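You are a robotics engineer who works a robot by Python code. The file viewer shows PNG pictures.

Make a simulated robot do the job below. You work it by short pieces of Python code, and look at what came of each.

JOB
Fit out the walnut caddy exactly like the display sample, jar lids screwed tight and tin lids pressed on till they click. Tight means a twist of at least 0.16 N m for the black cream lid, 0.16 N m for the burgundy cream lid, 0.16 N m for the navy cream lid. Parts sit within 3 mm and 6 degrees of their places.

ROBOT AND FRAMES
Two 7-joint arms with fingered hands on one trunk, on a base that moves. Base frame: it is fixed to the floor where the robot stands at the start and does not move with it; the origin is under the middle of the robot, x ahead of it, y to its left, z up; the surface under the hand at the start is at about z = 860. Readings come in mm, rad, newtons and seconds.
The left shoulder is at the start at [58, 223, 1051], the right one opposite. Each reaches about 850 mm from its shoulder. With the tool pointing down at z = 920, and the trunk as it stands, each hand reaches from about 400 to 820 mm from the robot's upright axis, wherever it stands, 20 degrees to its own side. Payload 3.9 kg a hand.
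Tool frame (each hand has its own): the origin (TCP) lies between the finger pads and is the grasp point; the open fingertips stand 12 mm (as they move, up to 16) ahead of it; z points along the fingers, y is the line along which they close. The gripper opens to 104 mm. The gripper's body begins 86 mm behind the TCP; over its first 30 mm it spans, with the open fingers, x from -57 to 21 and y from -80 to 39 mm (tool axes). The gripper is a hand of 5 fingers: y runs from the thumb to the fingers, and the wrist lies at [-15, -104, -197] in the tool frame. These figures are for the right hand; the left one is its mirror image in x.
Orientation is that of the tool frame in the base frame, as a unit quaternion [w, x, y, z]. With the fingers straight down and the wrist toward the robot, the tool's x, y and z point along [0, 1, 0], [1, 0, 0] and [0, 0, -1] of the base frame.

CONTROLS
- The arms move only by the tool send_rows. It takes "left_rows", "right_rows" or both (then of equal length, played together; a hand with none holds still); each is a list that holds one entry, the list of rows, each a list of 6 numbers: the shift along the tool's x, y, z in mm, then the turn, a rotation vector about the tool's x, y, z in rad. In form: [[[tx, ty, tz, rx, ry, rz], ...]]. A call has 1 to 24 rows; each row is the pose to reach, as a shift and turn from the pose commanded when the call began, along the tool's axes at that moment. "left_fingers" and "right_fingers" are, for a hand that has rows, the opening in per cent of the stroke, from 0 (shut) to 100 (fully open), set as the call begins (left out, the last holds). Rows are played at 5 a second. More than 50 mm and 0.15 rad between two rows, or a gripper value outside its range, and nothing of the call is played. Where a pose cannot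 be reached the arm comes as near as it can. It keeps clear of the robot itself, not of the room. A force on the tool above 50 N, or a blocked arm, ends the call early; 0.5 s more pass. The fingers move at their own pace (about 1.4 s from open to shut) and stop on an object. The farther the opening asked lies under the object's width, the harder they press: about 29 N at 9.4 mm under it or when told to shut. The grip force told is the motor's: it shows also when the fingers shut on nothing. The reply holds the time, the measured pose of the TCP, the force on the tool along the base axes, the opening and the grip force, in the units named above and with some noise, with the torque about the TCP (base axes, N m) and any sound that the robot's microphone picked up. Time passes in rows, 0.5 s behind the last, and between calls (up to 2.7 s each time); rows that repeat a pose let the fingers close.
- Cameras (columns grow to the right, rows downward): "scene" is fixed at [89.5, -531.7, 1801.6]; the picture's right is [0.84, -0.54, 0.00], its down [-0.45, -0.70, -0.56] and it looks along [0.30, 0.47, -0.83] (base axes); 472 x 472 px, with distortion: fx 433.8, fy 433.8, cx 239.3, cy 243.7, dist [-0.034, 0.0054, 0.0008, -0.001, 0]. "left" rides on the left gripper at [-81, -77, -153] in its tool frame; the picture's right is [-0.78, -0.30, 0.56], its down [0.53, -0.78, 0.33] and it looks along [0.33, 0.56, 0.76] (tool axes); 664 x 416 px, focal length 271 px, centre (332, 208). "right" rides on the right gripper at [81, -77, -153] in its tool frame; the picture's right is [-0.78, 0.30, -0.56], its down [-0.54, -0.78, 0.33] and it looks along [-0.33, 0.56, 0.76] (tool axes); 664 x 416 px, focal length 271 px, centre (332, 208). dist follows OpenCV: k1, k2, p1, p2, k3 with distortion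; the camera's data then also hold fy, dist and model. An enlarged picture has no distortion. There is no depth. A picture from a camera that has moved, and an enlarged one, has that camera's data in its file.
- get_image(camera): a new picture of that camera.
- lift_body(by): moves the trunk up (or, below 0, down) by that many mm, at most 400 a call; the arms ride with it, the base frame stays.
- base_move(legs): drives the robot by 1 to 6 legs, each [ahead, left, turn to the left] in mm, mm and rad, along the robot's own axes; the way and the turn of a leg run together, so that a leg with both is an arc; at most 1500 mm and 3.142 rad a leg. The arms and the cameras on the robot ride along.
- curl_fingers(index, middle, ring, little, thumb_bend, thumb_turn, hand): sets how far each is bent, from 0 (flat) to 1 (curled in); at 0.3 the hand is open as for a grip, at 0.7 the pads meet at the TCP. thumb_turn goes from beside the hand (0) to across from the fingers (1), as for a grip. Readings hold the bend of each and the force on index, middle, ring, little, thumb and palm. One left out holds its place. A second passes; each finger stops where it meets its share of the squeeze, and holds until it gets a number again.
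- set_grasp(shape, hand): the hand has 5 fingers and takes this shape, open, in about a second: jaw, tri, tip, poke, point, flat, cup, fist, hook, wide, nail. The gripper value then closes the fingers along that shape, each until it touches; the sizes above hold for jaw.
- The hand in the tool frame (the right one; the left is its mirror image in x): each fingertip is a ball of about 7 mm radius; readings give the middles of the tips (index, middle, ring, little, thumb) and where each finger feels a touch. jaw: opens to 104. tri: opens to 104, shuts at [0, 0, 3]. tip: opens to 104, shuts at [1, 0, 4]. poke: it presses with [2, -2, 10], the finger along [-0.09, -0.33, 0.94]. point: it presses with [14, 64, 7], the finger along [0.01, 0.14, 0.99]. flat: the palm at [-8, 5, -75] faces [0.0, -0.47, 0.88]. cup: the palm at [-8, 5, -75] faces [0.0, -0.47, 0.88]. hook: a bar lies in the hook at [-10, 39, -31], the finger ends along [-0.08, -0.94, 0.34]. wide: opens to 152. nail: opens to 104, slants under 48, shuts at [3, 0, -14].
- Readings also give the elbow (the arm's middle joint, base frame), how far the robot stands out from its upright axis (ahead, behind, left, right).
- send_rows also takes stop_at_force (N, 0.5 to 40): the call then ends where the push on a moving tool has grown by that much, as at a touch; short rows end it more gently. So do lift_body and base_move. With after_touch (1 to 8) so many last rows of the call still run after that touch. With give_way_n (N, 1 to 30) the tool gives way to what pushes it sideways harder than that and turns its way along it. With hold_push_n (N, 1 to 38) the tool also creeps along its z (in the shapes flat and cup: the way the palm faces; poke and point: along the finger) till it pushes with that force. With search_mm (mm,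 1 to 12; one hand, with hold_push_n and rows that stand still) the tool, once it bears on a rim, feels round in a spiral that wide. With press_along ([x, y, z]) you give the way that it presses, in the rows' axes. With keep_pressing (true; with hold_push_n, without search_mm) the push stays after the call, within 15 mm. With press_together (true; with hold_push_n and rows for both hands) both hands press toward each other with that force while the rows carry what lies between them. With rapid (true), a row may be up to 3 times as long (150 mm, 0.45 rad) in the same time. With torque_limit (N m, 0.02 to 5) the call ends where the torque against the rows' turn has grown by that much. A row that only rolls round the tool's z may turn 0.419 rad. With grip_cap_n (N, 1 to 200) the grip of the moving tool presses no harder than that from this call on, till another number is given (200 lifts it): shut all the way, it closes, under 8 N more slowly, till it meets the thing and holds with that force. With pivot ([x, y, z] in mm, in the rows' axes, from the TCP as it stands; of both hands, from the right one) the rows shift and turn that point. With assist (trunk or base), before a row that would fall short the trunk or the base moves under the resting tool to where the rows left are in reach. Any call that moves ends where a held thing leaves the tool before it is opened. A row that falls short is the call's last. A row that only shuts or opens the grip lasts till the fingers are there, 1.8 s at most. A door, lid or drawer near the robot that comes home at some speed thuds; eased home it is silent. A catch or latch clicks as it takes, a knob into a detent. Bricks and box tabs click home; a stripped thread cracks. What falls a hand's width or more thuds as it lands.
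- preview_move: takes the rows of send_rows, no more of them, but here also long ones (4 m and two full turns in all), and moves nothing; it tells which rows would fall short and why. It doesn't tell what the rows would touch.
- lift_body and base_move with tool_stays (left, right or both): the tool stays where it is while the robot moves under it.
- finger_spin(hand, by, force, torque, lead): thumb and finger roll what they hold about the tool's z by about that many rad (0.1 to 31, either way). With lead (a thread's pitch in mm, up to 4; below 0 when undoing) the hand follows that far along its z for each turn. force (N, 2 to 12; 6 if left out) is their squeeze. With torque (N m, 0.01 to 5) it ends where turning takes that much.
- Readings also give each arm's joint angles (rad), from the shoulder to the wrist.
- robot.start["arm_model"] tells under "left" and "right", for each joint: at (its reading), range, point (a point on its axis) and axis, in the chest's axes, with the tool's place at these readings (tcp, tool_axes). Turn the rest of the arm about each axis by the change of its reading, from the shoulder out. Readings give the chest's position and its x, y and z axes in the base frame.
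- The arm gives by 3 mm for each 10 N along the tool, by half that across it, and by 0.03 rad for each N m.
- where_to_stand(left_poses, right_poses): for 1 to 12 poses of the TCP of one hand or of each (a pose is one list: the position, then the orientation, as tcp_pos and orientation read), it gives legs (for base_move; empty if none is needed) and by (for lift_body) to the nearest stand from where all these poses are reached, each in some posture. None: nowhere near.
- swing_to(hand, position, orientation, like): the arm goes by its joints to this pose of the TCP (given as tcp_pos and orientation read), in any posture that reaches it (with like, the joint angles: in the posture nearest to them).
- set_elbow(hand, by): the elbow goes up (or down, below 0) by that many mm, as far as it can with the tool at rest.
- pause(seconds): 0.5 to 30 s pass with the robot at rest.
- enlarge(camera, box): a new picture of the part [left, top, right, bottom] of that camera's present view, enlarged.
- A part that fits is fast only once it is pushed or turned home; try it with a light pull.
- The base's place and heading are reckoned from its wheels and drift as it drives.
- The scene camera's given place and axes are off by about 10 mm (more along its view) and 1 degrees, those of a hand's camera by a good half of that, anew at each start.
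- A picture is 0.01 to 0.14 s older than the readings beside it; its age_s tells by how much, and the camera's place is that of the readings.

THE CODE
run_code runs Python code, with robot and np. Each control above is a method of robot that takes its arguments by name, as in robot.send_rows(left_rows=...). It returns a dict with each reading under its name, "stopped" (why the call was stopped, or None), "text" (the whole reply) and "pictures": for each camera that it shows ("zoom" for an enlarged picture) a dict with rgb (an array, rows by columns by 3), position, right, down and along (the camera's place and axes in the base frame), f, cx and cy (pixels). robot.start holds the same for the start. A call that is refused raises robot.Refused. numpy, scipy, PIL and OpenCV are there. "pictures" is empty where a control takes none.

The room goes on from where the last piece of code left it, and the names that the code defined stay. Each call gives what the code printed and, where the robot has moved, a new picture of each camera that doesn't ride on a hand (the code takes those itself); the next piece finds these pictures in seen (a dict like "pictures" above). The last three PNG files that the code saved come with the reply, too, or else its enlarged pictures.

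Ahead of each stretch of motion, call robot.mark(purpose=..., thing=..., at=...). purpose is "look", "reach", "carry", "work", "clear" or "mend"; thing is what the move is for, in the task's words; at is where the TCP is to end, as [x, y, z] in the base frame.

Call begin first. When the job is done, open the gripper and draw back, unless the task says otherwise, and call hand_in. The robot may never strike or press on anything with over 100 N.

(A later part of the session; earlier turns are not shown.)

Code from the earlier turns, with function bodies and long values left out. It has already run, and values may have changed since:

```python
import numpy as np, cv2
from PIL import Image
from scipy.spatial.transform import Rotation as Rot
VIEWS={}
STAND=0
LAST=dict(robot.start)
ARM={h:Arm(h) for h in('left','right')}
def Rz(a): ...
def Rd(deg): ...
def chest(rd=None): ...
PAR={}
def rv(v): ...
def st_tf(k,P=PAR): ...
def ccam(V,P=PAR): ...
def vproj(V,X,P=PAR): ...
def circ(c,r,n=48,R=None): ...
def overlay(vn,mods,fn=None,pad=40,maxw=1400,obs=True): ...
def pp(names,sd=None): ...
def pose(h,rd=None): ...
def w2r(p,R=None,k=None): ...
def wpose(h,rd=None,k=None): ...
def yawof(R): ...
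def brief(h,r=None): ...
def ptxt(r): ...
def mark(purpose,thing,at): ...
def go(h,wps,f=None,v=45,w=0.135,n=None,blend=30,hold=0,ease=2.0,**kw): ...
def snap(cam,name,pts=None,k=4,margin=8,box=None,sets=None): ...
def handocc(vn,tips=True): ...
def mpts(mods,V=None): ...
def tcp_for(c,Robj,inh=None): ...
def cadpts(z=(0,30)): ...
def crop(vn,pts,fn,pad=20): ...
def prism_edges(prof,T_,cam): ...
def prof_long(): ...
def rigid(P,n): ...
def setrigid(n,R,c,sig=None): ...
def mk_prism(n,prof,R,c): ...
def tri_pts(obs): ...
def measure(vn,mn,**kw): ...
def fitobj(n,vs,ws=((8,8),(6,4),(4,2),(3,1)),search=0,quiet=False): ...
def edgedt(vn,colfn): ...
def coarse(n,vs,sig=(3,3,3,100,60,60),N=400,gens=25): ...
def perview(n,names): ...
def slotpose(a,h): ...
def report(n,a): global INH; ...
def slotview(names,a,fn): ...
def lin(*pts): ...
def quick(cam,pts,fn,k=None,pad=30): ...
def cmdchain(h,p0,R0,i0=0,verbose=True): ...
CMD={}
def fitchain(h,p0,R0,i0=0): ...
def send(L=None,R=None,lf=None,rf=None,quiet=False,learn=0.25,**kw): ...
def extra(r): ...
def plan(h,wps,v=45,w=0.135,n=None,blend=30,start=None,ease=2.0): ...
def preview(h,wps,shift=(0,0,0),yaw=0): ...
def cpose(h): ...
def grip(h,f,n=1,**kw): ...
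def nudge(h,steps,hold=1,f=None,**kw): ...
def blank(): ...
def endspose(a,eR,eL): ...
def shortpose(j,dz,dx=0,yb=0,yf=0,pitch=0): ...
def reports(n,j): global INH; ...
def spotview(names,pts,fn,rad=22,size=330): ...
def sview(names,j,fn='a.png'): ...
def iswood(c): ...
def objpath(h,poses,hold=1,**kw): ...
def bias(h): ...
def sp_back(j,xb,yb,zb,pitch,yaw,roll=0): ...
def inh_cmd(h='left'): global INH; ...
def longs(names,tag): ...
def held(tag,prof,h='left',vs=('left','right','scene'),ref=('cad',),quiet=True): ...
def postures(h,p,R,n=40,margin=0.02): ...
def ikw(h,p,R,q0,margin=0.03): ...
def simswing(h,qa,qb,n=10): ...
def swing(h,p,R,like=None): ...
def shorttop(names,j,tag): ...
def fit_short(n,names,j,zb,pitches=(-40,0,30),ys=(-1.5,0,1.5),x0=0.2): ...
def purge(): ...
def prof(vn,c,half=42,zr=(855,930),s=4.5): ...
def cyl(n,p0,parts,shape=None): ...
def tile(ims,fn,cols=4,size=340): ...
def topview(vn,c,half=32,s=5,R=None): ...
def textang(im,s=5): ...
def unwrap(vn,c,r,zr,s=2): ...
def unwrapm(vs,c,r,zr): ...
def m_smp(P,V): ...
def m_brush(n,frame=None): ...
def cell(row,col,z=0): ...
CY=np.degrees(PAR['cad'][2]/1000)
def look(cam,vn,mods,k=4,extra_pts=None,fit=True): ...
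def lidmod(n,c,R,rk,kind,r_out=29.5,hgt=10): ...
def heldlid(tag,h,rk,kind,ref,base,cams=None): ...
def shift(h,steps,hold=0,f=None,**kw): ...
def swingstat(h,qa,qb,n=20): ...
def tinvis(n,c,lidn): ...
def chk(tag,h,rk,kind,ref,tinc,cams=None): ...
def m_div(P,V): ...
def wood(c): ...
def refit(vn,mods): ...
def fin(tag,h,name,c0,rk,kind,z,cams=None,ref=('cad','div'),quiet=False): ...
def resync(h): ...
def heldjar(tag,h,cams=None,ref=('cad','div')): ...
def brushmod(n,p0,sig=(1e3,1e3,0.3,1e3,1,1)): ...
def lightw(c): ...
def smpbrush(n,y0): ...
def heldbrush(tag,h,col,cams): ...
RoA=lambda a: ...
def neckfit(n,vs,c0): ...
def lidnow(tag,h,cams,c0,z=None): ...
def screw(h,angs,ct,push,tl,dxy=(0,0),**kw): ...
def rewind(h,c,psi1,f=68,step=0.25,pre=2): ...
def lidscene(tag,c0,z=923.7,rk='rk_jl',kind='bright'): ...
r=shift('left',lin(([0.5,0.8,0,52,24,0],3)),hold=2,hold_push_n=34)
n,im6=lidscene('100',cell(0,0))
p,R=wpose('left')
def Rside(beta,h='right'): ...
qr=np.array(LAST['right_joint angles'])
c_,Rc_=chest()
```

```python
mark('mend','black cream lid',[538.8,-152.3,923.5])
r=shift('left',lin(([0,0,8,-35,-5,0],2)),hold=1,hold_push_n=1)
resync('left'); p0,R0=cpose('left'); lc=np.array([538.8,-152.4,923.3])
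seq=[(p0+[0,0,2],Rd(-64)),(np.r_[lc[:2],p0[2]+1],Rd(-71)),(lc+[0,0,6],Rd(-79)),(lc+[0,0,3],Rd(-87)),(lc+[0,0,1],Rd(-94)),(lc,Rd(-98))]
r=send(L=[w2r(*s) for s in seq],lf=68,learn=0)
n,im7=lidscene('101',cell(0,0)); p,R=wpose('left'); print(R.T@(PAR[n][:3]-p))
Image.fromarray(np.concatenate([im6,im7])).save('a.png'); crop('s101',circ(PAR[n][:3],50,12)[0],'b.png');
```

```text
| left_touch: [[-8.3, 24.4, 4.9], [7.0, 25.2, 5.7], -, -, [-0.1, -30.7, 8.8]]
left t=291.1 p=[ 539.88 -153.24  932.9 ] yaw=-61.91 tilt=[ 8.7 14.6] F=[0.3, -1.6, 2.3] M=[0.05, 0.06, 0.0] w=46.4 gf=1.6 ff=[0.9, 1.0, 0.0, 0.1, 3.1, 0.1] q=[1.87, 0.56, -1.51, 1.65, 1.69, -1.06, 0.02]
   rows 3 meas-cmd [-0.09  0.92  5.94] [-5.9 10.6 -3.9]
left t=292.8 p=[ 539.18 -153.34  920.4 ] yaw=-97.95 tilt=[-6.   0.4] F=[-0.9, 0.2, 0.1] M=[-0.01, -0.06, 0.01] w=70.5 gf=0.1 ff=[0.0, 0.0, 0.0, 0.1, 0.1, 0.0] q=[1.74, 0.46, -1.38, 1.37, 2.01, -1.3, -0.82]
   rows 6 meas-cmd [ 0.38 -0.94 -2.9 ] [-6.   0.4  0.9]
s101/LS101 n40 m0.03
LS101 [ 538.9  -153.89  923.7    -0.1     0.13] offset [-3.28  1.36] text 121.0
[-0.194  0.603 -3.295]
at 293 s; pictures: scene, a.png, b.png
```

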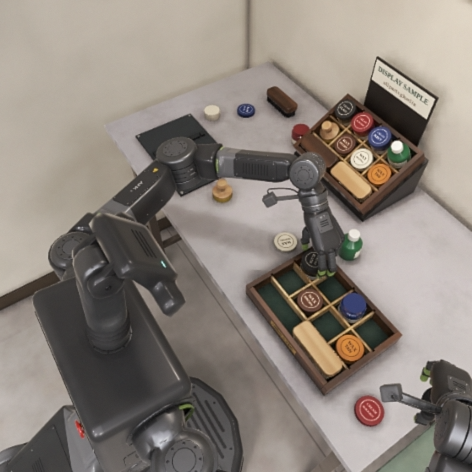

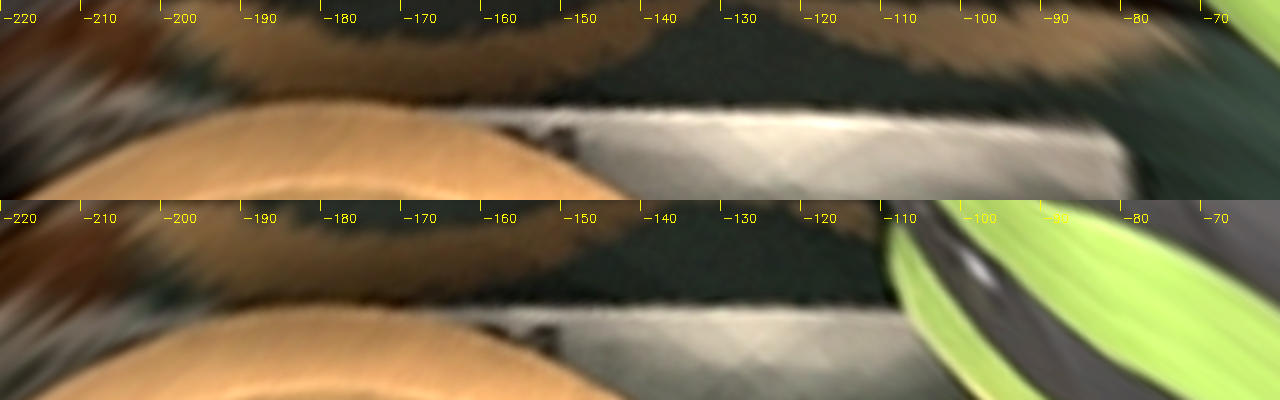

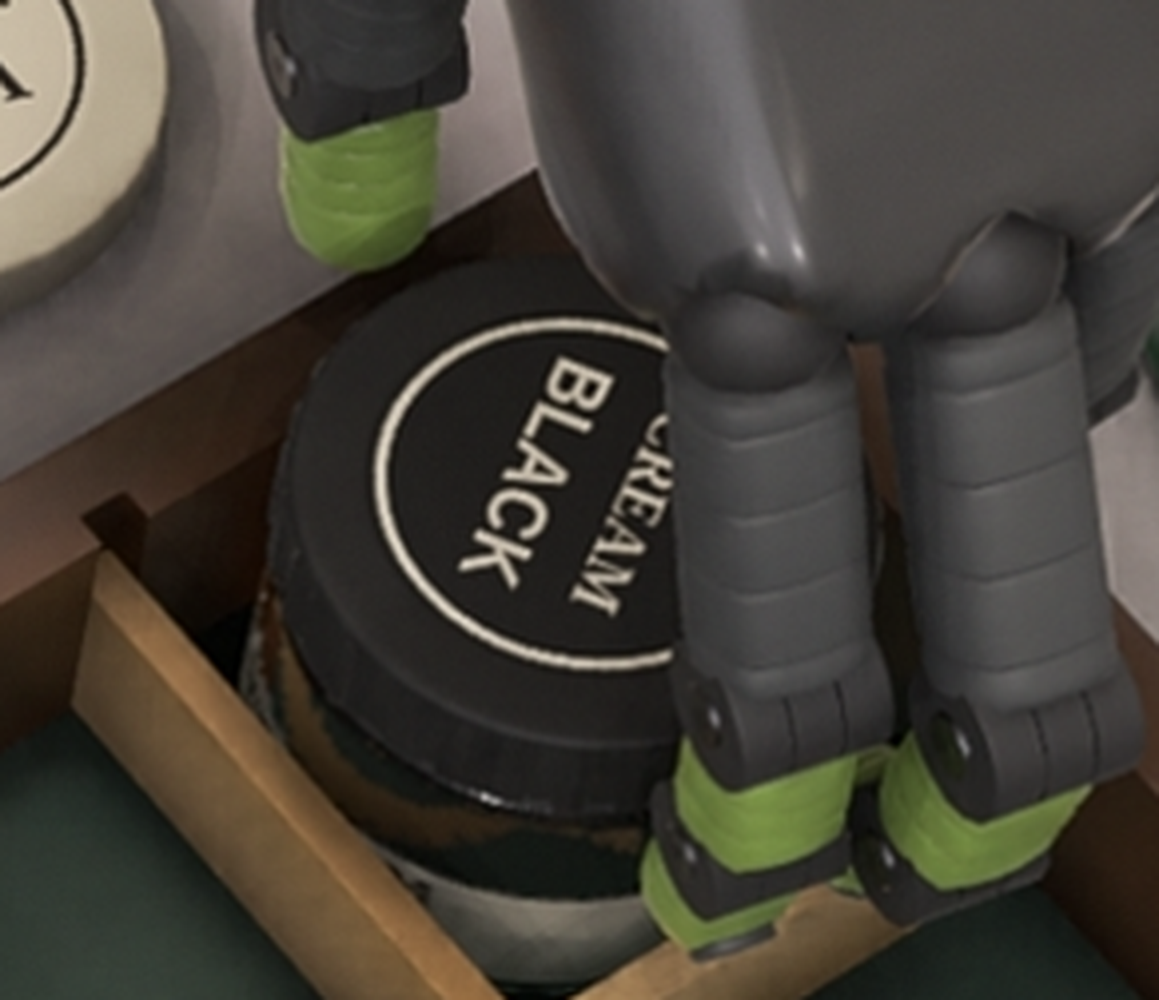

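```python
resync('left')
r=shift('left',lin(([0,-0.3,2.2,4,0,0],1)),hold=4,f=0,grip_cap_n=22)
HOLD=np.array([540.,-165,1000]); Rh_=Rside(68); pt=HOLD+[0,0,15.5]-2*Rh_[:,2]; pa=pt-62*Rh_[:,2]
qr=np.array(LAST['right_joint angles'])
for q,e in postures('right',pa,Rh_,n=80)[::3]:
    if q[0]>0.5: print(q.round(2),e.round(0),[float(v) for v in swingstat('right',qr,q)])
```

```text
| left_touch: [[-8.4, 28.6, 3.1], [7.7, 28.4, 2.8], -, -, [-1.1, -28.9, 2.8]]
left t=294.3 p=[ 539.28 -151.14  923.7 ] yaw=-98.06 tilt=[ 3.7 -4.3] F=[-0.4, 0.4, 0.7] M=[0.05, -0.02, 0.0] w=49.3 gf=21.9 ff=[9.9, 10.5, 0.0, 0.0, 19.8, 0.0] q=[1.75, 0.46, -1.38, 1.37, 2.0, -1.31, -0.82]
   rows 5 meas-cmd [0.1 2.5 1.1] [ 5.7 -4.7 -2. ]
[ 0.87  0.8  -0.81  2.33  0.08 -0.79  2.53] [ 234. -625.  884.] [956.0, 97.0, 90.0, 884.0, 380.0]
[ 1.26  0.95 -1.26  2.33 -0.12 -0.79  2.96] [ 254. -655.  967.] [967.0, 108.0, 90.0, 967.0, 395.0]
[ 1.68  0.97 -1.73  2.33 -0.27 -0.84 -2.98] [ 269. -659. 1041.] [989.0, 136.0, 110.0, 1041.0, 487.0]
[ 1.96  0.92 -2.05  2.34 -0.36 -0.9  -2.74] [ 279. -649. 1094.] [990.0, 138.0, 113.0, 1062.0, 494.0]
[ 2.04  0.89 -2.14  2.34 -0.38 -0.92 -2.67] [ 281. -643. 1111.] [989.0, 138.0, 113.0, 1062.0, 494.0]
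[ 2.23  0.78 -2.37  2.33 -0.44 -1.   -2.47] [ 288. -620. 1159.] [988.0, 138.0, 115.0, 1062.0, 493.0]
[ 0.51  0.26 -0.27  2.33 -2.72  0.97 -1.47] [ 193. -478.  763.] [1016.0, 233.0, 165.0, 763.0, 835.0]
[ 0.53  0.32 -0.31  2.33 -2.75  0.94 -1.39] [ 197. -497.  770.] [1016.0, 231.0, 163.0, 770.0, 825.0]
[ 0.61  0.51 -0.46  2.33 -2.84  0.86 -1.12] [ 210. -553.  802.] [1016.0, 226.0, 159.0, 802.0, 803.0]
[ 1.75  0.96 -1.81  2.33  2.84  0.86  0.22] [ 272. -657. 1054.] [1015.0, 77.0, 90.0, 1054.0, 410.0]
[ 1.75  0.96 -1.81  2.33  2.84  0.86  0.23] [ 272. -657. 1054.] [1015.0, 77.0, 90.0, 1054.0, 411.0]
[ 1.75  0.96 -1.81  2.33  2.84  0.86  0.23] [ 272. -657. 1055.] [1015.0, 77.0, 90.0, 1055.0, 411.0]
[ 1.77  0.96 -1.83  2.33  2.84  0.86  0.24] [ 272. -657. 1058.] [1015.0, 77.0, 90.0, 1057.0, 411.0]
[ 1.86  0.94 -1.93  2.34  2.81  0.88  0.31] [ 275. -654. 1074.] [1015.0, 75.0, 90.0, 1062.0, 412.0]
at 294 s; pictures: scene
```

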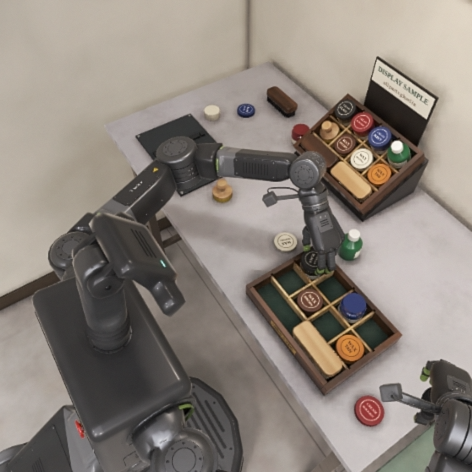

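```python
qb,e=ikw('right',pa,Rh_,np.array([2.1,0.85,-2.2,2.34,2.73,0.95,0.55])); print(qb.round(2),e); simswing('right',qr,qb,8)
q2,e=ikw('right',pt,Rh_,qb); print(q2.round(2),e)
p,R=wpose('left'); INH=(np.array([0,0.7,0.0]),R.T@Rz(np.radians(175)))
resync('left'); p0,R0=cpose('left'); pl=np.r_[HOLD[:2]-0.7*R0[:2,1],HOLD[2]+49.6]
wp=[(p0+[1.5,-1.5,50],Rd(-98)),(pl,Rd(-98))]
t_=ptxt(preview('left',wp+[(pl,Rd(-125))])); print(t_)
if t_.startswith('every'):
    mark('carry','black cream jar',pl)
    r=go('left',wp,v=35,ease=2.5,hold=1,learn=0)
    p,R=wpose('left'); c=p+R@INH[0]
    snap('left','l102',circ(c,45,12)[0],k=4); handocc('l102'); snap('scene','s102',np.r_[circ(c,45,12)[0],circ(c-[0,0,50],45,12)[0]],k=6); snap('right','r102',np.r_[circ(c,45,12)[0],circ(c-[0,0,50],45,12)[0]],k=6)
    lidmod('HL102',c,None,'rk_jl','bright'); sd=fitobj('HL102',['l102','s102'],search=15); pp(['HL102'],sd); print(R.T@(PAR['HL102'][:3]-p))
    tile([overlay(v,['HL102'],pad=170) for v in('l102','s102')],'a.png',cols=2,size=750)
```

```text
[ 2.1   0.86 -2.22  2.34  2.74  0.95  0.53] 0.0004656114610370598
0.0 [ 470. -527. 1021.] yaw 30 tilt 0 elbow [ 158. -715. 1062.]
0.1 [ 487. -431. 1020.] yaw 36 tilt 14 elbow [ 179. -709. 1064.]
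0.2 [ 486. -345. 1028.] yaw 37 tilt 29 elbow [ 198. -701. 1068.]
0.4 [ 476. -276. 1043.] yaw 33 tilt 44 elbow [ 216. -693. 1074.]
0.5 [ 468. -227. 1058.] yaw 24 tilt 58 elbow [ 232. -683. 1082.]
0.6 [ 469. -198. 1067.] yaw 14 tilt 71 elbow [ 248. -672. 1091.]
0.8 [ 481. -188. 1063.] yaw 2 tilt 82 elbow [ 261. -661. 1101.]
0.9 [ 499. -196. 1045.] yaw -9 tilt 88 elbow [ 273. -649. 1113.]
1.0 [ 516. -224. 1015.] yaw -22 tilt 90 elbow [ 284. -637. 1126.]
[ 2.1   0.62 -2.19  2.21  2.83  1.04  0.58] 0.0006112439941559066
every row is in reach
  | left_touch: [[-8.9, 29.1, 2.5], [8.0, 28.2, 2.9], -, -, [-1.4, -28.9, 3.7]]
left t=296.2 p=[ 539.37 -165.74 1047.9 ] yaw=-97.95 tilt=[-3.7  4.3] F=[-0.2, -0.5, -2.0] M=[0.02, 0.0, 0.0] w=46.4 gf=21.9 ff=[11.1, 11.1, 0.0, 0.0, 21.3, 0.0] q=[1.95, 0.34, -1.3, 1.17, 2.11, -1.5, -0.76]
   rows 8 meas-cmd [-0.73 -1.43 -1.7 ] [-3.7  4.3  0.9]
nothing in view
l102/HL102 n42 m0.35; s102/HL102 n41 m0.22
HL102 [ 538.08 -166.2  1049.6   -14.69   34.03] +-[0.06 0.05 0.09 4.13 4.47]
[-1.224  0.637 -1.688]
at 296 s; pictures: scene, a.png
```

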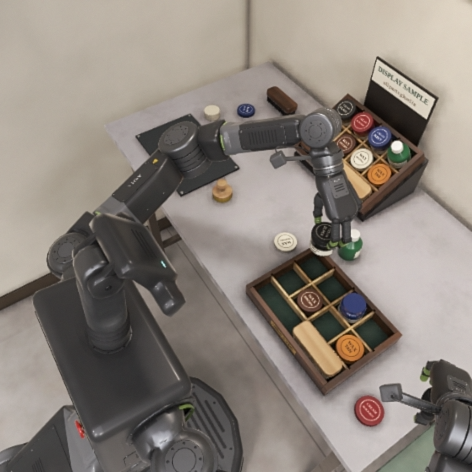

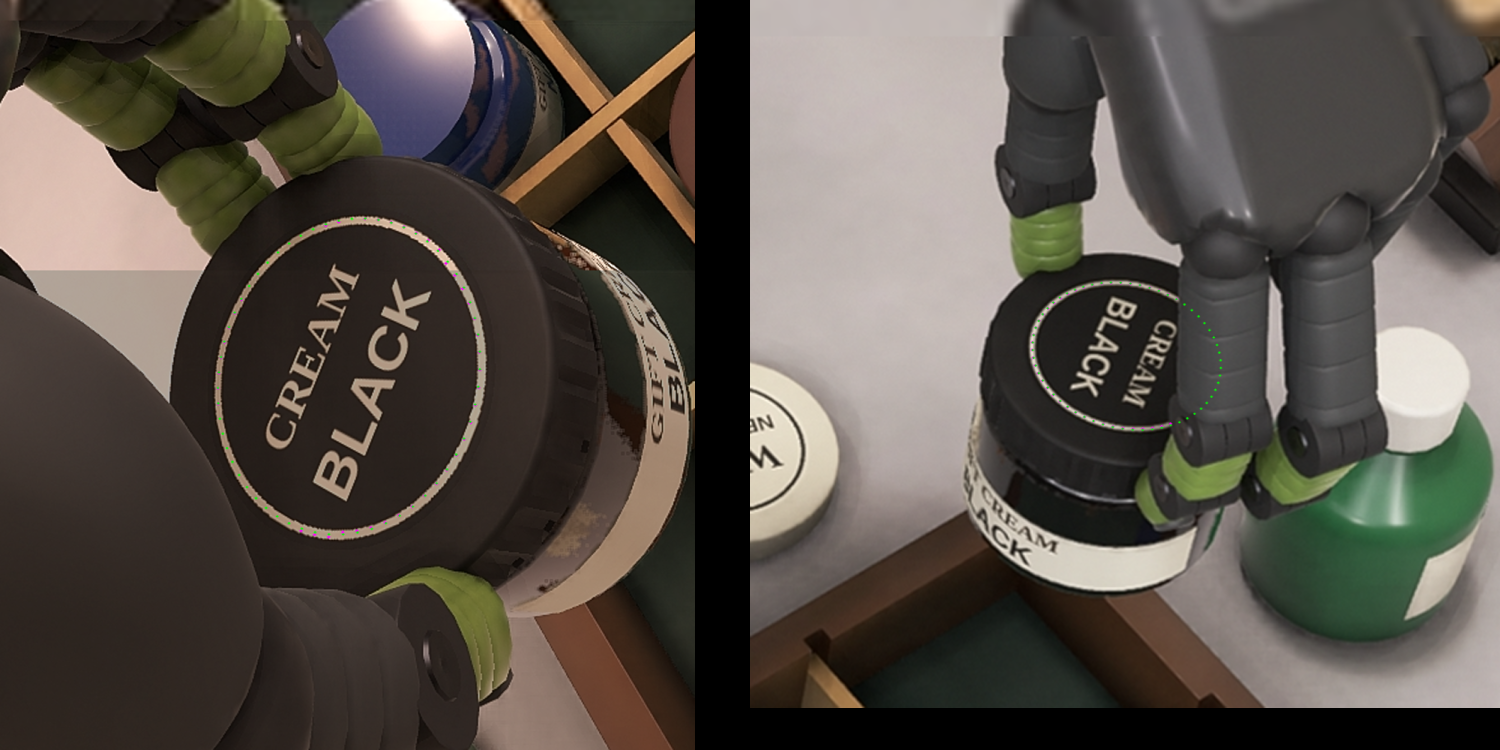

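```python
L=PAR['HL102']; nJ=rv([L[3]/1000,L[4]/1000,0])[:,2]; cb=L[:3]-34*nJ
def swingclear(h,qa,qb,c,n=24):
    c_,Rc=chest(); m=1e9; zmin=1e9
    pts=np.array([[0,50,12],[0,-50,12],[9,65,-30],[0,-65,-30],[81,-77,-153],[-58,30,-70],[24,0,-90]],float)*([1,1,1] if h=='right' else [-1,1,1])
    for t in np.linspace(0,1,n+1):
        p_,R_,ps,_=ARM[h].fk(np.array(qa)*(1-t)+np.array(qb)*t); X=(pts@R_.T+p_)@Rc.T+c_
        m=min(m,np.hypot(X[:,0]-c[0],X[:,1]-c[1]).min()); zmin=min(zmin,X[:,2].min())
    return round(m),round(zmin)
for tp,beta in (([500,-280,1015],72),([510,-290,1015],78),([500,-300,1015],75),([520,-310,1015],80)):
    qb,e=ikw('right',np.array(tp,float),Rside(beta),np.array([2.1,0.85,-2.2,2.34,2.7,0.95,0.55])); 
    q=qb
    for t in np.linspace(0,1,6)[1:]: q,e2=ikw('right',np.array(tp)*(1-t)+t*cb,Rside(beta*(1-t)+68*t),q)
    print(tp,beta,qb.round(2),round(e,4),swingclear('right',qr,qb,cb),'->',q.round(2),round(e2,4))
```

```text
[500, -280, 1015] 72 [ 2.15  1.13 -2.28  2.35  2.54  0.66  0.6 ] 0.0 (69, 957) -> [ 2.11  0.61 -2.21  2.22  2.83  1.05  0.6 ] 0.0008
[510, -290, 1015] 78 [ 2.09  1.19 -2.19  2.24  2.32  0.43  0.8 ] 0.0003 (97, 957) -> [ 2.11  0.61 -2.21  2.22  2.83  1.06  0.6 ] 0.0007
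[500, -300, 1015] 75 [ 2.15  1.23 -2.26  2.31  2.4   0.49  0.71] 0.0001 (99, 957) -> [ 2.12  0.6  -2.21  2.22  2.83  1.06  0.6 ] 0.0006
[520, -310, 1015] 80 [ 1.98  1.25 -2.05  2.16  2.07  0.29  1.01] 0.0 (133, 957) -> [ 2.12  0.6  -2.21  2.22  2.83  1.06  0.6 ] 0.0005
at 296 s; pictures: none, as the robot has not moved
```

```python
tp=np.array([510,-290,1015.]); qb,e=ikw('right',tp,Rside(78),np.array([2.1,0.85,-2.2,2.34,2.7,0.95,0.55]))
Rh_=Rside(68); pt=cb-2*Rh_[:,2]
mark('reach','black cream jar',pt)
r=swing('right',tp,Rside(78),like=qb); print(r['right_elbow'])
wp=[(pt-60*Rh_[:,2],Rh_),(pt-38*Rh_[:,2],Rh_)]
print(ptxt(preview('right',wp+[(pt,Rh_)])))
quick('right',np.r_[circ(cb+[0,0,60],70,12)[0],circ(cb-[0,0,25],70,12)[0]],'a.png',k=4);
```

```text
| left_touch: [[-9.2, 28.0, 2.6], [7.2, 28.4, 3.0], -, -, [-1.9, -28.4, 2.8]]
right t=299.4 p=[ 509.39 -291.02 1014.7 ] yaw=-12.08 tilt=[1542.1 -328. ] F=[-0.4, -0.9, 0.7] M=[0.01, -0.02, -0.02] w=60.9 gf=0.2 ff=[0.0, 0.0, 0.1, 0.0, 0.0, 0.1] q=[2.07, 1.2, -2.14, 2.26, 2.36, 0.42, 0.75]
   meas-cmd [-0.61 -1.02 -0.3 ] [ 6.2  1.4 -1.5]
[198.9, -699.3, 1084.8]
every row is in reach
at 299 s; pictures: scene, a.png
```

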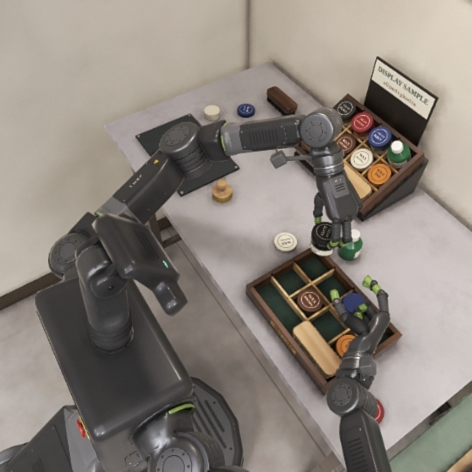

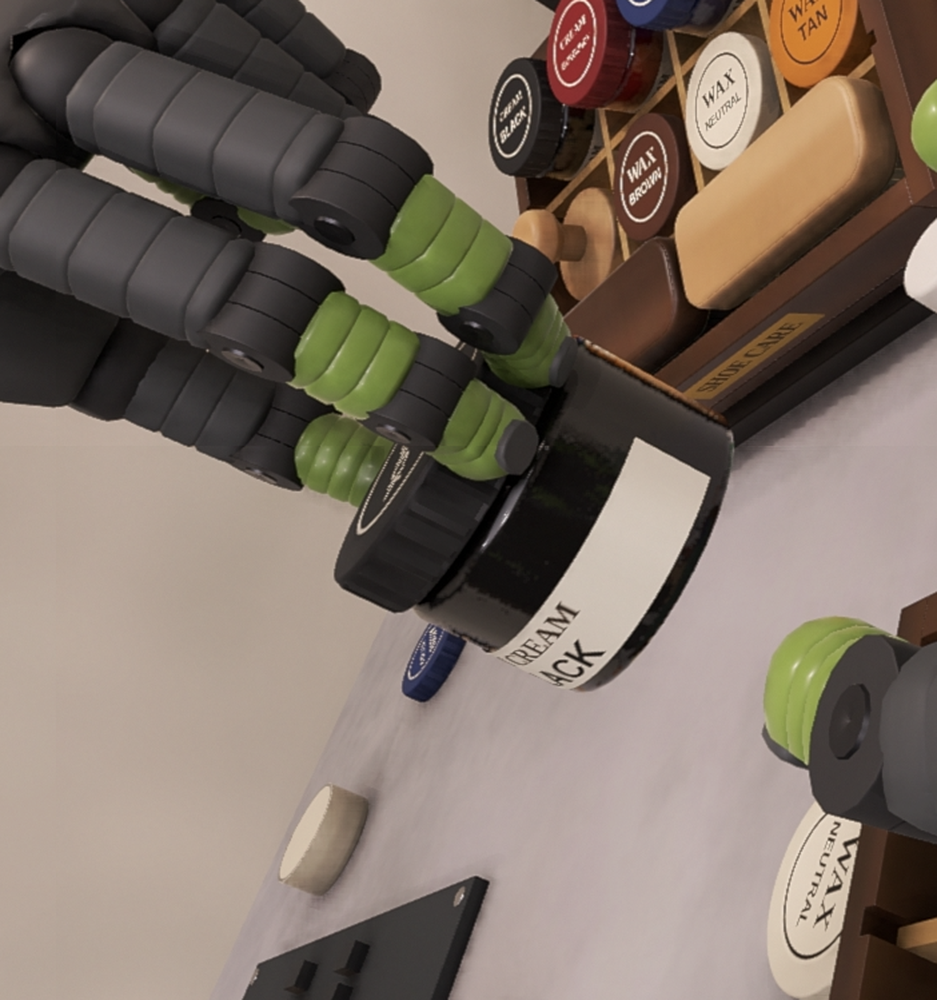

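```python
INH=(np.array([-1.22,0.64,-1.69]),INH[1]); p,R=wpose('left'); ct=p+R@INH[0]; cb=ct-34.5*nJ; print(cb)
Rj=rv([L[3]/1000,L[4]/1000,0]); Rh_=Rj@Rside(68); pt=cb-2*Rh_[:,2]+0.5*Rh_[:,1]
r=go('right',[(pt-60*Rh_[:,2],Rh_),(pt,Rh_)],f=72,v=28,hold=1,learn=0)
pr_,Rr_=wpose('right'); p,R=wpose('left'); print(Rr_.T@(p+R@INH[0]-34.5*nJ-pr_), r['right_elbow'])
X=np.r_[circ(cb+[0,0,50],60,12)[0],circ(cb-[0,0,25],60,12)[0]]
quick('right',X,'a.png',k=4); quick('left',X,'b.png',k=4);
```

```text
[ 536.703 -166.903 1015.518]
  | left_touch: [[-9.0, 27.9, 3.2], [7.2, 28.2, 3.4], -, -, [-1.1, -29.1, 2.7]]
right t=301.7 p=[ 536.87 -169.84 1014.7 ] yaw=-22.03 tilt=[1438.  -554.5] F=[0.3, -0.6, 0.2] M=[-0.02, -0.02, 0.01] w=74.6 gf=0.1 ff=[0.0, 0.1, 0.1, 0.0, 0.0, 0.0] q=[2.3, 0.49, -2.4, 2.23, 2.86, 1.08, 0.81]
   rows 8 meas-cmd [ 0.45 -0.89 -0.86] [-0.8  6.7 -0.1]
[-1.061 -0.274  4.368] [322.1, -540.1, 1205.4]
at 302 s; pictures: scene, a.png, b.png
```

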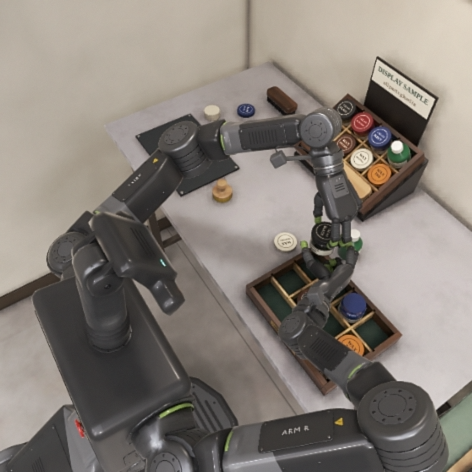

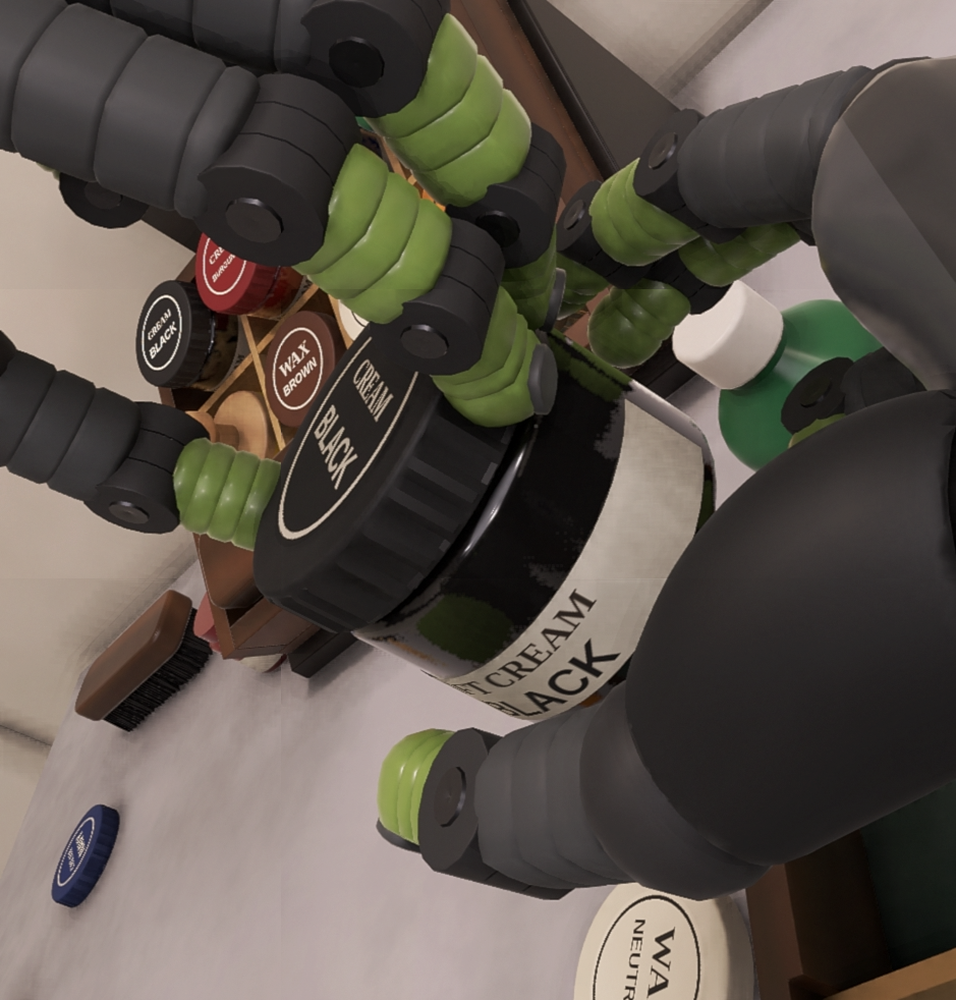

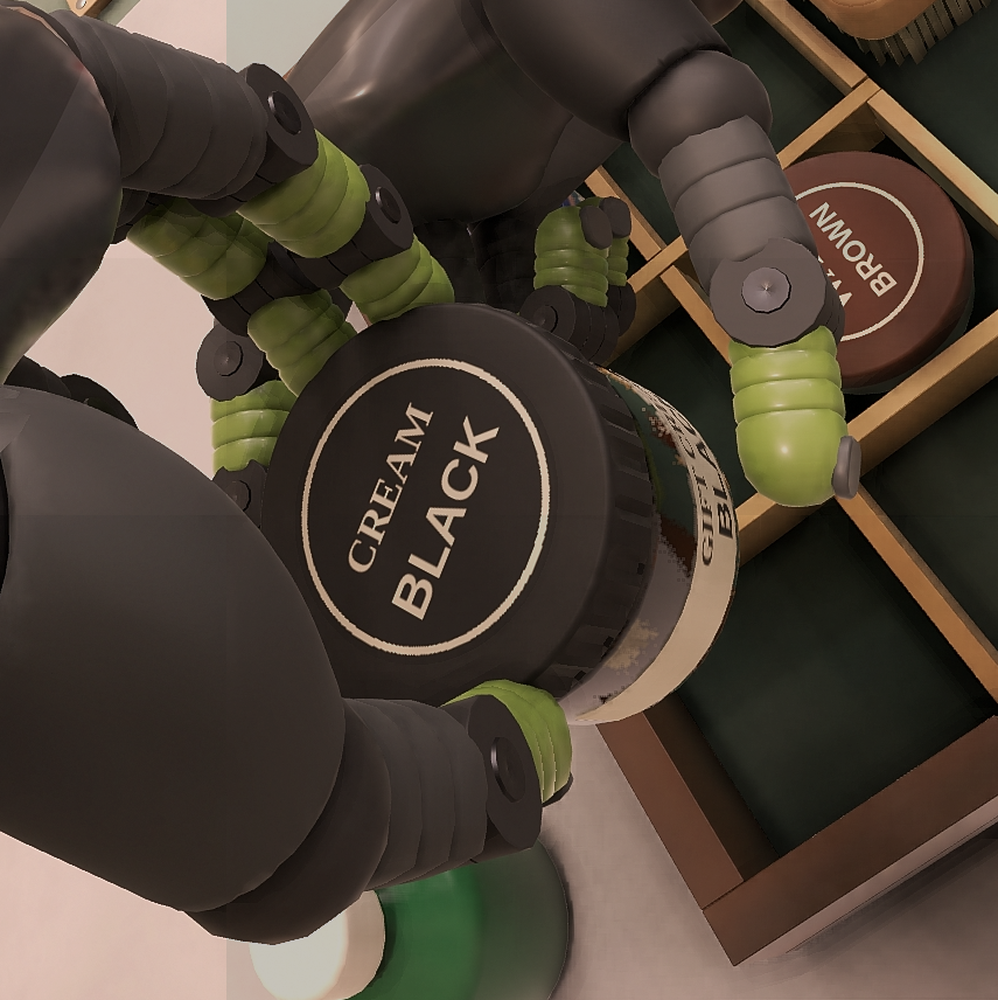

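```python
pc,Rc_=CMD['right']; s=[(pc+Rc_@[-1.0,0,2.2],Rc_)]*5
r=send(R=s,rf=0,grip_cap_n=20,learn=0); brief('left')
def relang(tag):
    vn='l'+tag; p,R=wpose('left'); c=p+R@INH[0]; snap('left',vn,np.r_[circ(c,40,12)[0],circ(c-[0,0,50],40,12)[0]],k=4); handocc(vn)
    n='HL'+tag; lidmod(n,c,None,'rk_jl','bright'); fitobj(n,[vn],search=15,quiet=True); L=PAR[n]; Rj=rv([L[3]/1000,L[4]/1000,0])
    ta=textang(topview(vn,L[:3],R=Rj)); print(n,L.round(1),'text',ta,'yaw',round(yawof(R),1))
    V=VIEWS[vn]; a0=np.degrees(np.arctan2(*(ccam(V)[0]-L[:3])[1::-1])); a0=round(a0/10)*10
    A,Z=np.meshgrid(np.radians(np.arange(a0-70,a0+70,0.125)),np.arange(-22,-50,-0.2)); X=np.stack([28.3*np.cos(A),28.3*np.sin(A),Z],-1)@Rj.T+L[:3]; uv=vproj(V,X).astype(np.float32)
    im=cv2.remap(V['rgb'],uv[...,0],uv[...,1],cv2.INTER_CUBIC)
    for a_ in range(a0-70,a0+70,10): cv2.line(im,((a_-a0+70)*8,0),((a_-a0+70)*8,10),(255,255,0)); cv2.putText(im,str(a_),((a_-a0+70)*8+2,22),0,0.4,(255,255,0))
    return im
ia=relang('103'); Image.fromarray(ia).save('a.png'); quick('right',X,'b.png',k=4);
```

```text
| left_mean force: [-0.23, 0.26, -1.58]
  | left_touch: [[-9.5, 27.4, 3.4], [6.4, 28.3, 3.4], -, -, [-0.9, -28.9, 3.1]]
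  | right_touch: [[7.6, 28.2, 3.4], -, -, -, -]
right t=303.1 p=[ 536.67 -167.14 1013.9 ] yaw=-22.03 tilt=[1438.  -554.5] F=[0.5, 0.3, -0.5] M=[0.02, 0.04, 0.0] w=56.7 gf=10.0 ff=[0.8, 0.0, 0.0, 0.1, 0.2, 0.0] q=[2.32, 0.47, -2.42, 2.23, 2.87, 1.08, 0.83]
   rows 5 meas-cmd [-0.54 -0.22 -0.6 ] [-0.8  6.7 -0.1]
left t=303.1 p=[ 540.27 -164.84 1046.6 ] yaw=-98.06 tilt=[-5.8  2.4] F=[-0.8, 0.3, -1.6] M=[-0.01, 0.0, -0.01] w=46.1 gf=21.8 ff=[11.4, 10.9, 0.1, 0.0, 21.5, 0.1] q=[1.95, 0.34, -1.3, 1.18, 2.11, -1.5, -0.76]
HL103 [ 539.7 -165.1 1046.2  -20.8   -0.9] text 123.5 yaw -98.1
at 303 s; pictures: scene, a.png, b.png
```

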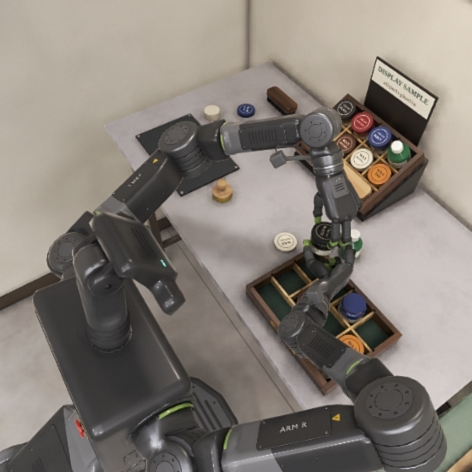

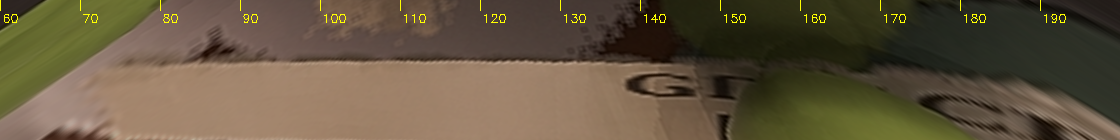

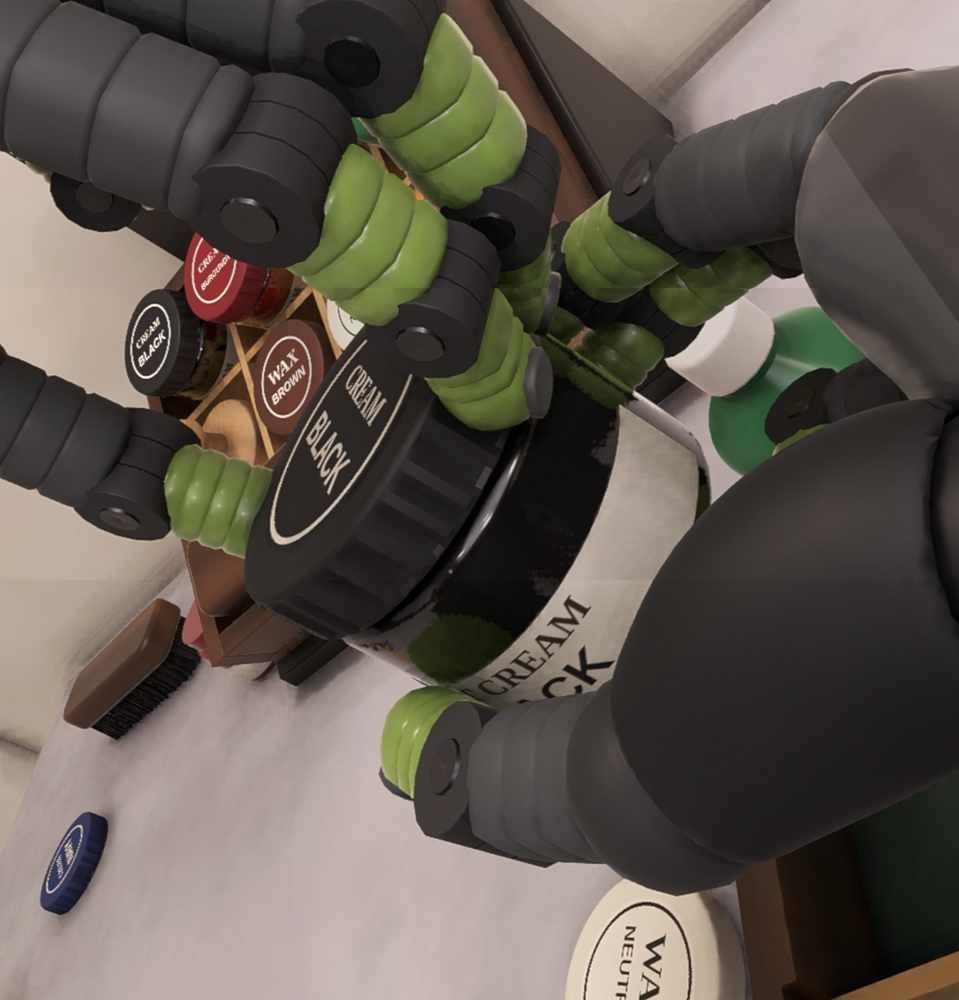

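```python
r=grip('right',0,3); brief('left')
mark('work','black cream lid',cpose('left')[0])
def twist(tl=0.27,n=16,step=0.03):
    p,R=CMD['left']; c=p+R@INH[0]; ax=st_tf(STAND)[0].T@nJ
    s=[(c+rv(-a*ax)@(p-c),rv(-a*ax)@R) for a in step*np.arange(1,n+1)]
    r=send(L=s,learn=0,torque_limit=tl); brief('right')
    if r['stopped']: CMD['left']=pose('left')
    return r
r=twist()
ib=relang('104'); Image.fromarray(np.concatenate([ia,ib])).save('a.png'); quick('right',X,'b.png',k=4);
```

```text
| left_mean force: [-0.32, -0.56, -1.75]
  | left_touch: [[-9.2, 28.0, 2.5], [7.2, 27.9, 3.5], -, -, [-1.0, -28.0, 2.7]]
  | right_touch: [[9.4, 27.3, 4.2], [-8.7, 29.0, 3.4], -, -, [0.1, -29.0, 2.2]]
right t=304.1 p=[ 536.67 -166.94 1013.8 ] yaw=-22.03 tilt=[1438.  -554.5] F=[0.2, 1.3, 0.3] M=[0.02, -0.02, -0.04] w=49.1 gf=20.2 ff=[9.8, 10.2, 0.0, 0.0, 19.3, 0.0] q=[2.32, 0.47, -2.42, 2.23, 2.87, 1.08, 0.83]
   rows 3 meas-cmd [-0.54 -0.02 -0.7 ] [-0.8  6.7 -0.1]
left t=304.1 p=[ 540.27 -165.04 1046.6 ] yaw=-98.06 tilt=[-5.8  2.4] F=[-1.1, 0.1, -1.3] M=[-0.01, -0.01, 0.01] w=46.1 gf=21.6 ff=[11.7, 11.3, 0.0, 0.0, 21.1, 0.0] q=[1.95, 0.34, -1.3, 1.18, 2.11, -1.5, -0.76]
STOPPED: stopped in row 9 (left hand): the torque grew by the amount asked; the commanded pose is now the measured one
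  | left_touch: [[-8.2, 28.6, 3.9], [8.5, 27.4, 3.5], -, -, [0.0, -29.7, 3.3]]
  | right_touch: [[8.9, 28.4, 4.1], [-8.4, 27.9, 2.9], -, -, [1.1, -29.6, 3.0]]
  | stopped in row 9 (left hand): the torque grew by the amount asked; the commanded pose is now the measured one
left t=308.1 p=[ 539.57 -165.14 1047.2 ] yaw=-110.77 tilt=[-18.1   1.3] F=[-0.6, -0.4, -2.2] M=[-0.02, 0.01, 0.21] w=45.9 gf=22.1 ff=[10.8, 13.1, 0.0, 0.1, 21.5, 0.0] q=[1.93, 0.27, -1.26, 1.04, 2.14, -1.64, -0.99]
   rows 16 meas-cmd [-0.6  -0.15 -2.41] [ -0.9   8.7 256.8]
right t=308.1 p=[ 536.77 -167.24 1013.7 ] yaw=-22.73 tilt=[1430.7 -573.6] F=[0.9, 0.5, 0.4] M=[-0.02, -0.01, -0.23] w=47.7 gf=19.9 ff=[10.1, 9.2, 0.1, 0.0, 19.3, 0.0] q=[2.33, 0.46, -2.42, 2.24, 2.88, 1.1, 0.82]
HL104 [ 538.8 -165.  1047.2  -17.    13.1] text 113.0 yaw -110.8
at 308 s; pictures: scene, a.png, b.png
```

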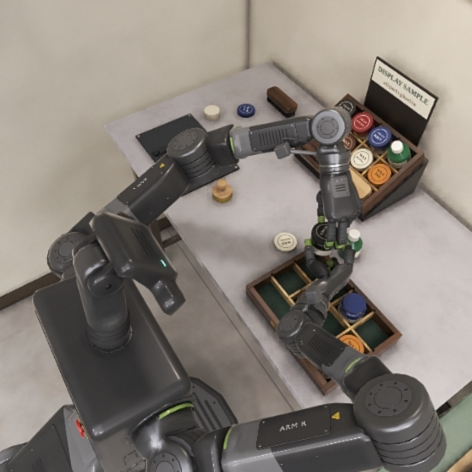

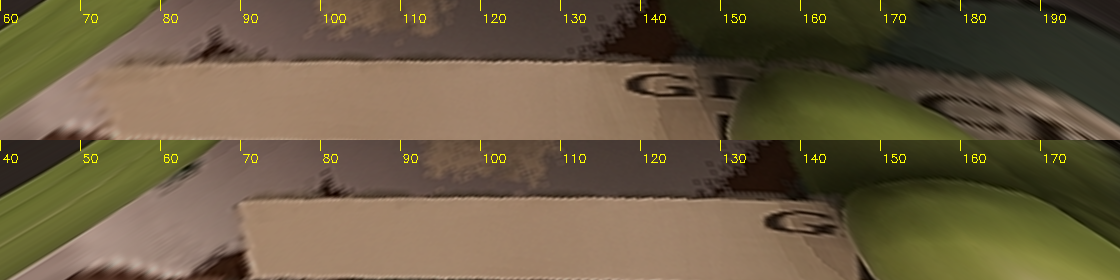

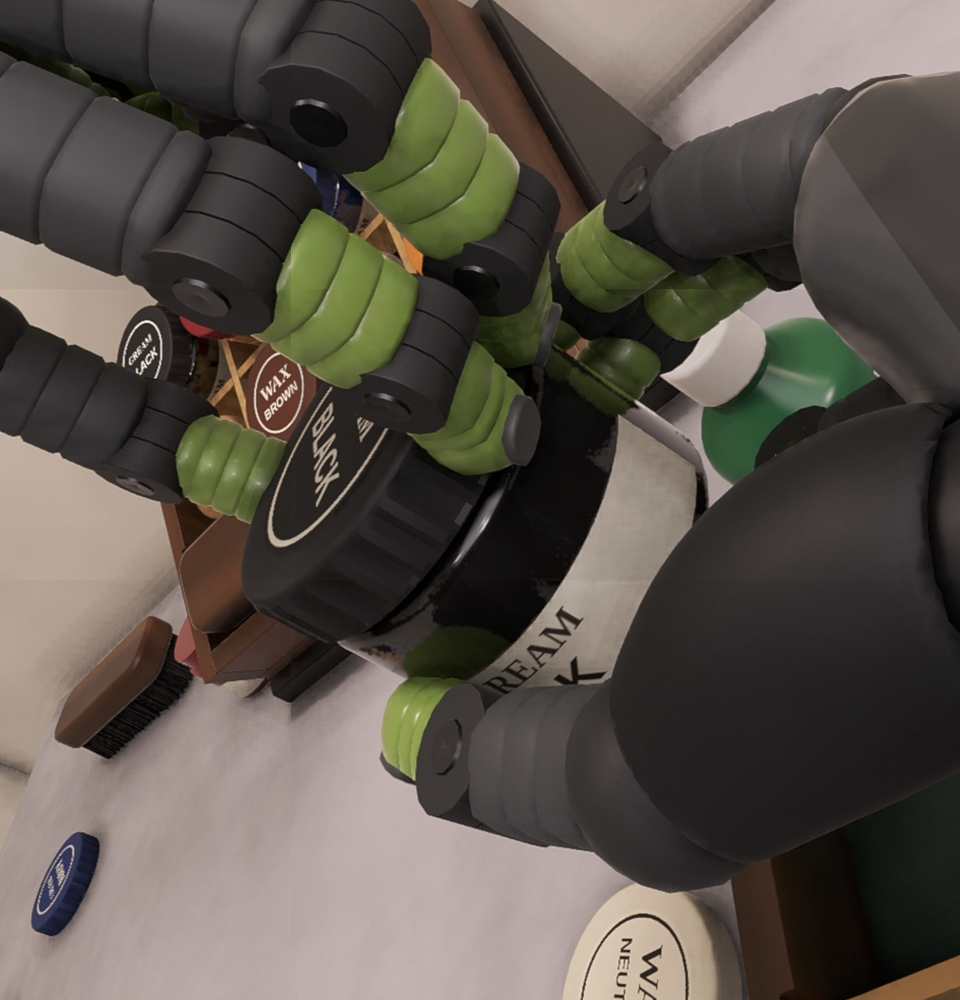

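```python
pc,Rc_=cpose('right'); park=(np.array([590,-480,1060.]),Rside(70))
wp=[(pc-75*Rc_[:,2],Rc_),park]
t_=ptxt(preview('right',wp)); print(t_)
mark('clear','black cream jar',park[0])
r=grip('right',72,1)
r=go('right',wp,v=42,blend=40,learn=0); print(r['right_elbow']); brief('left')
ic=relang('105'); Image.fromarray(np.concatenate([ia,ib,ic])).save('a.png')
```

```text
every row is in reach
  | left_mean force: [-0.54, -0.07, -1.37]
  | left_touch: [[-8.6, 27.7, 3.2], [7.5, 27.9, 2.7], -, -, [1.3, -28.4, 2.4]]
right t=309.6 p=[ 536.47 -167.34 1013.7 ] yaw=-22.39 tilt=[1430.5 -562.7] F=[-1.0, -0.3, 1.2] M=[0.01, 0.0, -0.03] w=76.9 gf=0.0 ff=[0.0, 0.0, 0.0, 0.1, 0.1, 0.1] q=[2.33, 0.46, -2.42, 2.23, 2.88, 1.09, 0.83]
   rows 1 meas-cmd [-0.74 -0.42 -0.8 ] [-4.9  7.4 -6.3]
  | left_touch: [[-7.6, 27.5, 3.3], [7.7, 27.3, 3.2], -, -, [-1.7, -28.8, 3.2]]
right t=313.3 p=[ 587.88 -480.97 1061.9 ] yaw=-20.66 tilt=[1470.4 -549.4] F=[0.8, 0.3, -0.1] M=[-0.02, 0.01, 0.03] w=76.8 gf=0.1 ff=[0.0, 0.0, 0.1, 0.0, 0.1, 0.1] q=[2.27, 1.4, -2.21, 1.82, 0.63, 0.22, 2.56]
   rows 10 meas-cmd [-2.12 -0.97  1.9 ] [  1.    5.9 -11.4]
[133.3, -719.8, 1084.1]
left t=313.3 p=[ 539.87 -165.44 1047.6 ] yaw=-111.13 tilt=[-16.1   1. ] F=[0.1, -1.0, -2.3] M=[0.0, 0.04, -0.01] w=46.1 gf=22.1 ff=[11.0, 10.9, 0.0, 0.1, 20.4, 0.0] q=[1.93, 0.27, -1.27, 1.03, 2.15, -1.64, -1.01]
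HL105 [ 539.7 -165.4 1048.2  -40.4    9. ] text 110.0 yaw -111.1
at 313 s; pictures: scene, a.png
```

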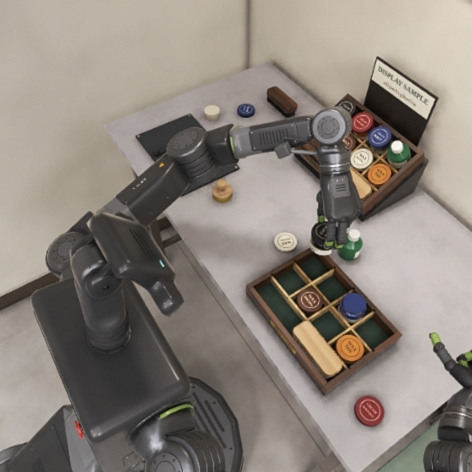

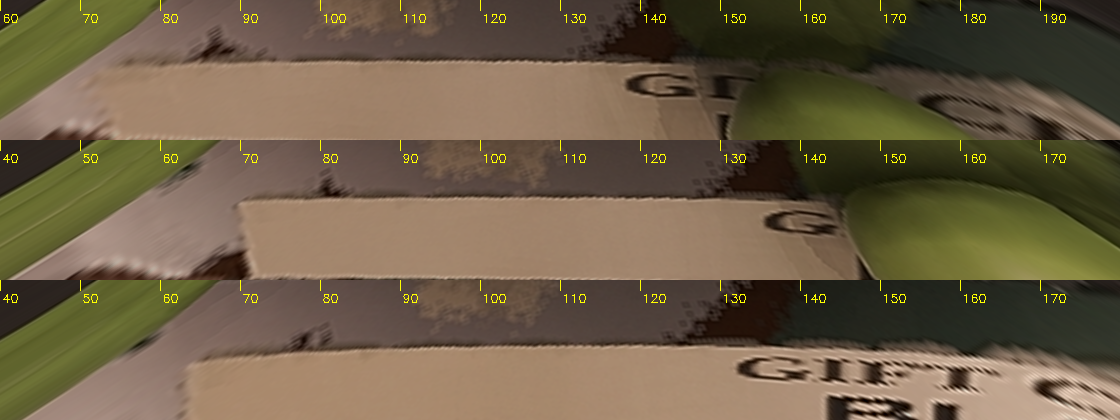

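```python
p,R=wpose('left'); snap('scene','s105',np.r_[circ(PAR['HL105'][:3],45,12)[0]],k=6); sd=fitobj('HL105',['l105','s105']); L=PAR['HL105']; pp(['HL105'],sd)
INH=(R.T@(L[:3]-p),R.T@rv([L[3]/1000,L[4]/1000,0])@RoA(172.6)); print(INH[0])
tgt=cell(0,0); ph,Rh=tcp_for([tgt[0],tgt[1],907+49.6],RoA(180+CY)); resync('left')
mark('carry','black cream jar',ph-[0,0,33])
r=go('left',[(ph+[0,0,30],Rh),(ph,Rh)],v=35,hold=1,learn=0)
n,vs=lidnow('106','left',('left','scene'),tgt)
```

```text
l105/HL105 n45 m0.30; s105/HL105 n36 m0.64
HL105 [ 539.5  -164.85 1049.09  -27.11    6.62] +-[0.05 0.06 0.09 3.72 5.24]
[-0.553 -0.393 -1.496]
  | left_touch: [[-7.9, 27.8, 2.9], [6.4, 26.8, 3.0], -, -, [-0.9, -28.9, 3.0]]
left t=314.7 p=[ 543.28 -156.44  955.3 ] yaw=-102.89 tilt=[ 10.8 -11.3] F=[-0.6, 0.8, -1.9] M=[0.02, -0.01, 0.02] w=46.1 gf=21.3 ff=[10.9, 10.9, 0.0, 0.1, 20.4, 0.1] q=[1.76, 0.39, -1.31, 1.27, 2.01, -1.44, -0.89]
   rows 6 meas-cmd [ 0.63 -0.7   0.2 ] [-0.9 -7.3 -0.1]
l106 [ 0.4 -0.7 -0.3  2.3  0.5 -0.5] ['cad n162 m0.74', 'div n118 m0.28']
l106/HL106 n42 m0.26; s106/HL106 n37 m0.93
HL106 [ 542.36 -156.16  956.93    3.82   -1.13] in tool [-0.94 -0.09 -1.64] offset [ 0.18 -0.91] text [np.float64(118.5), np.float64(118.0)]
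at 315 s; pictures: scene, a.png
```

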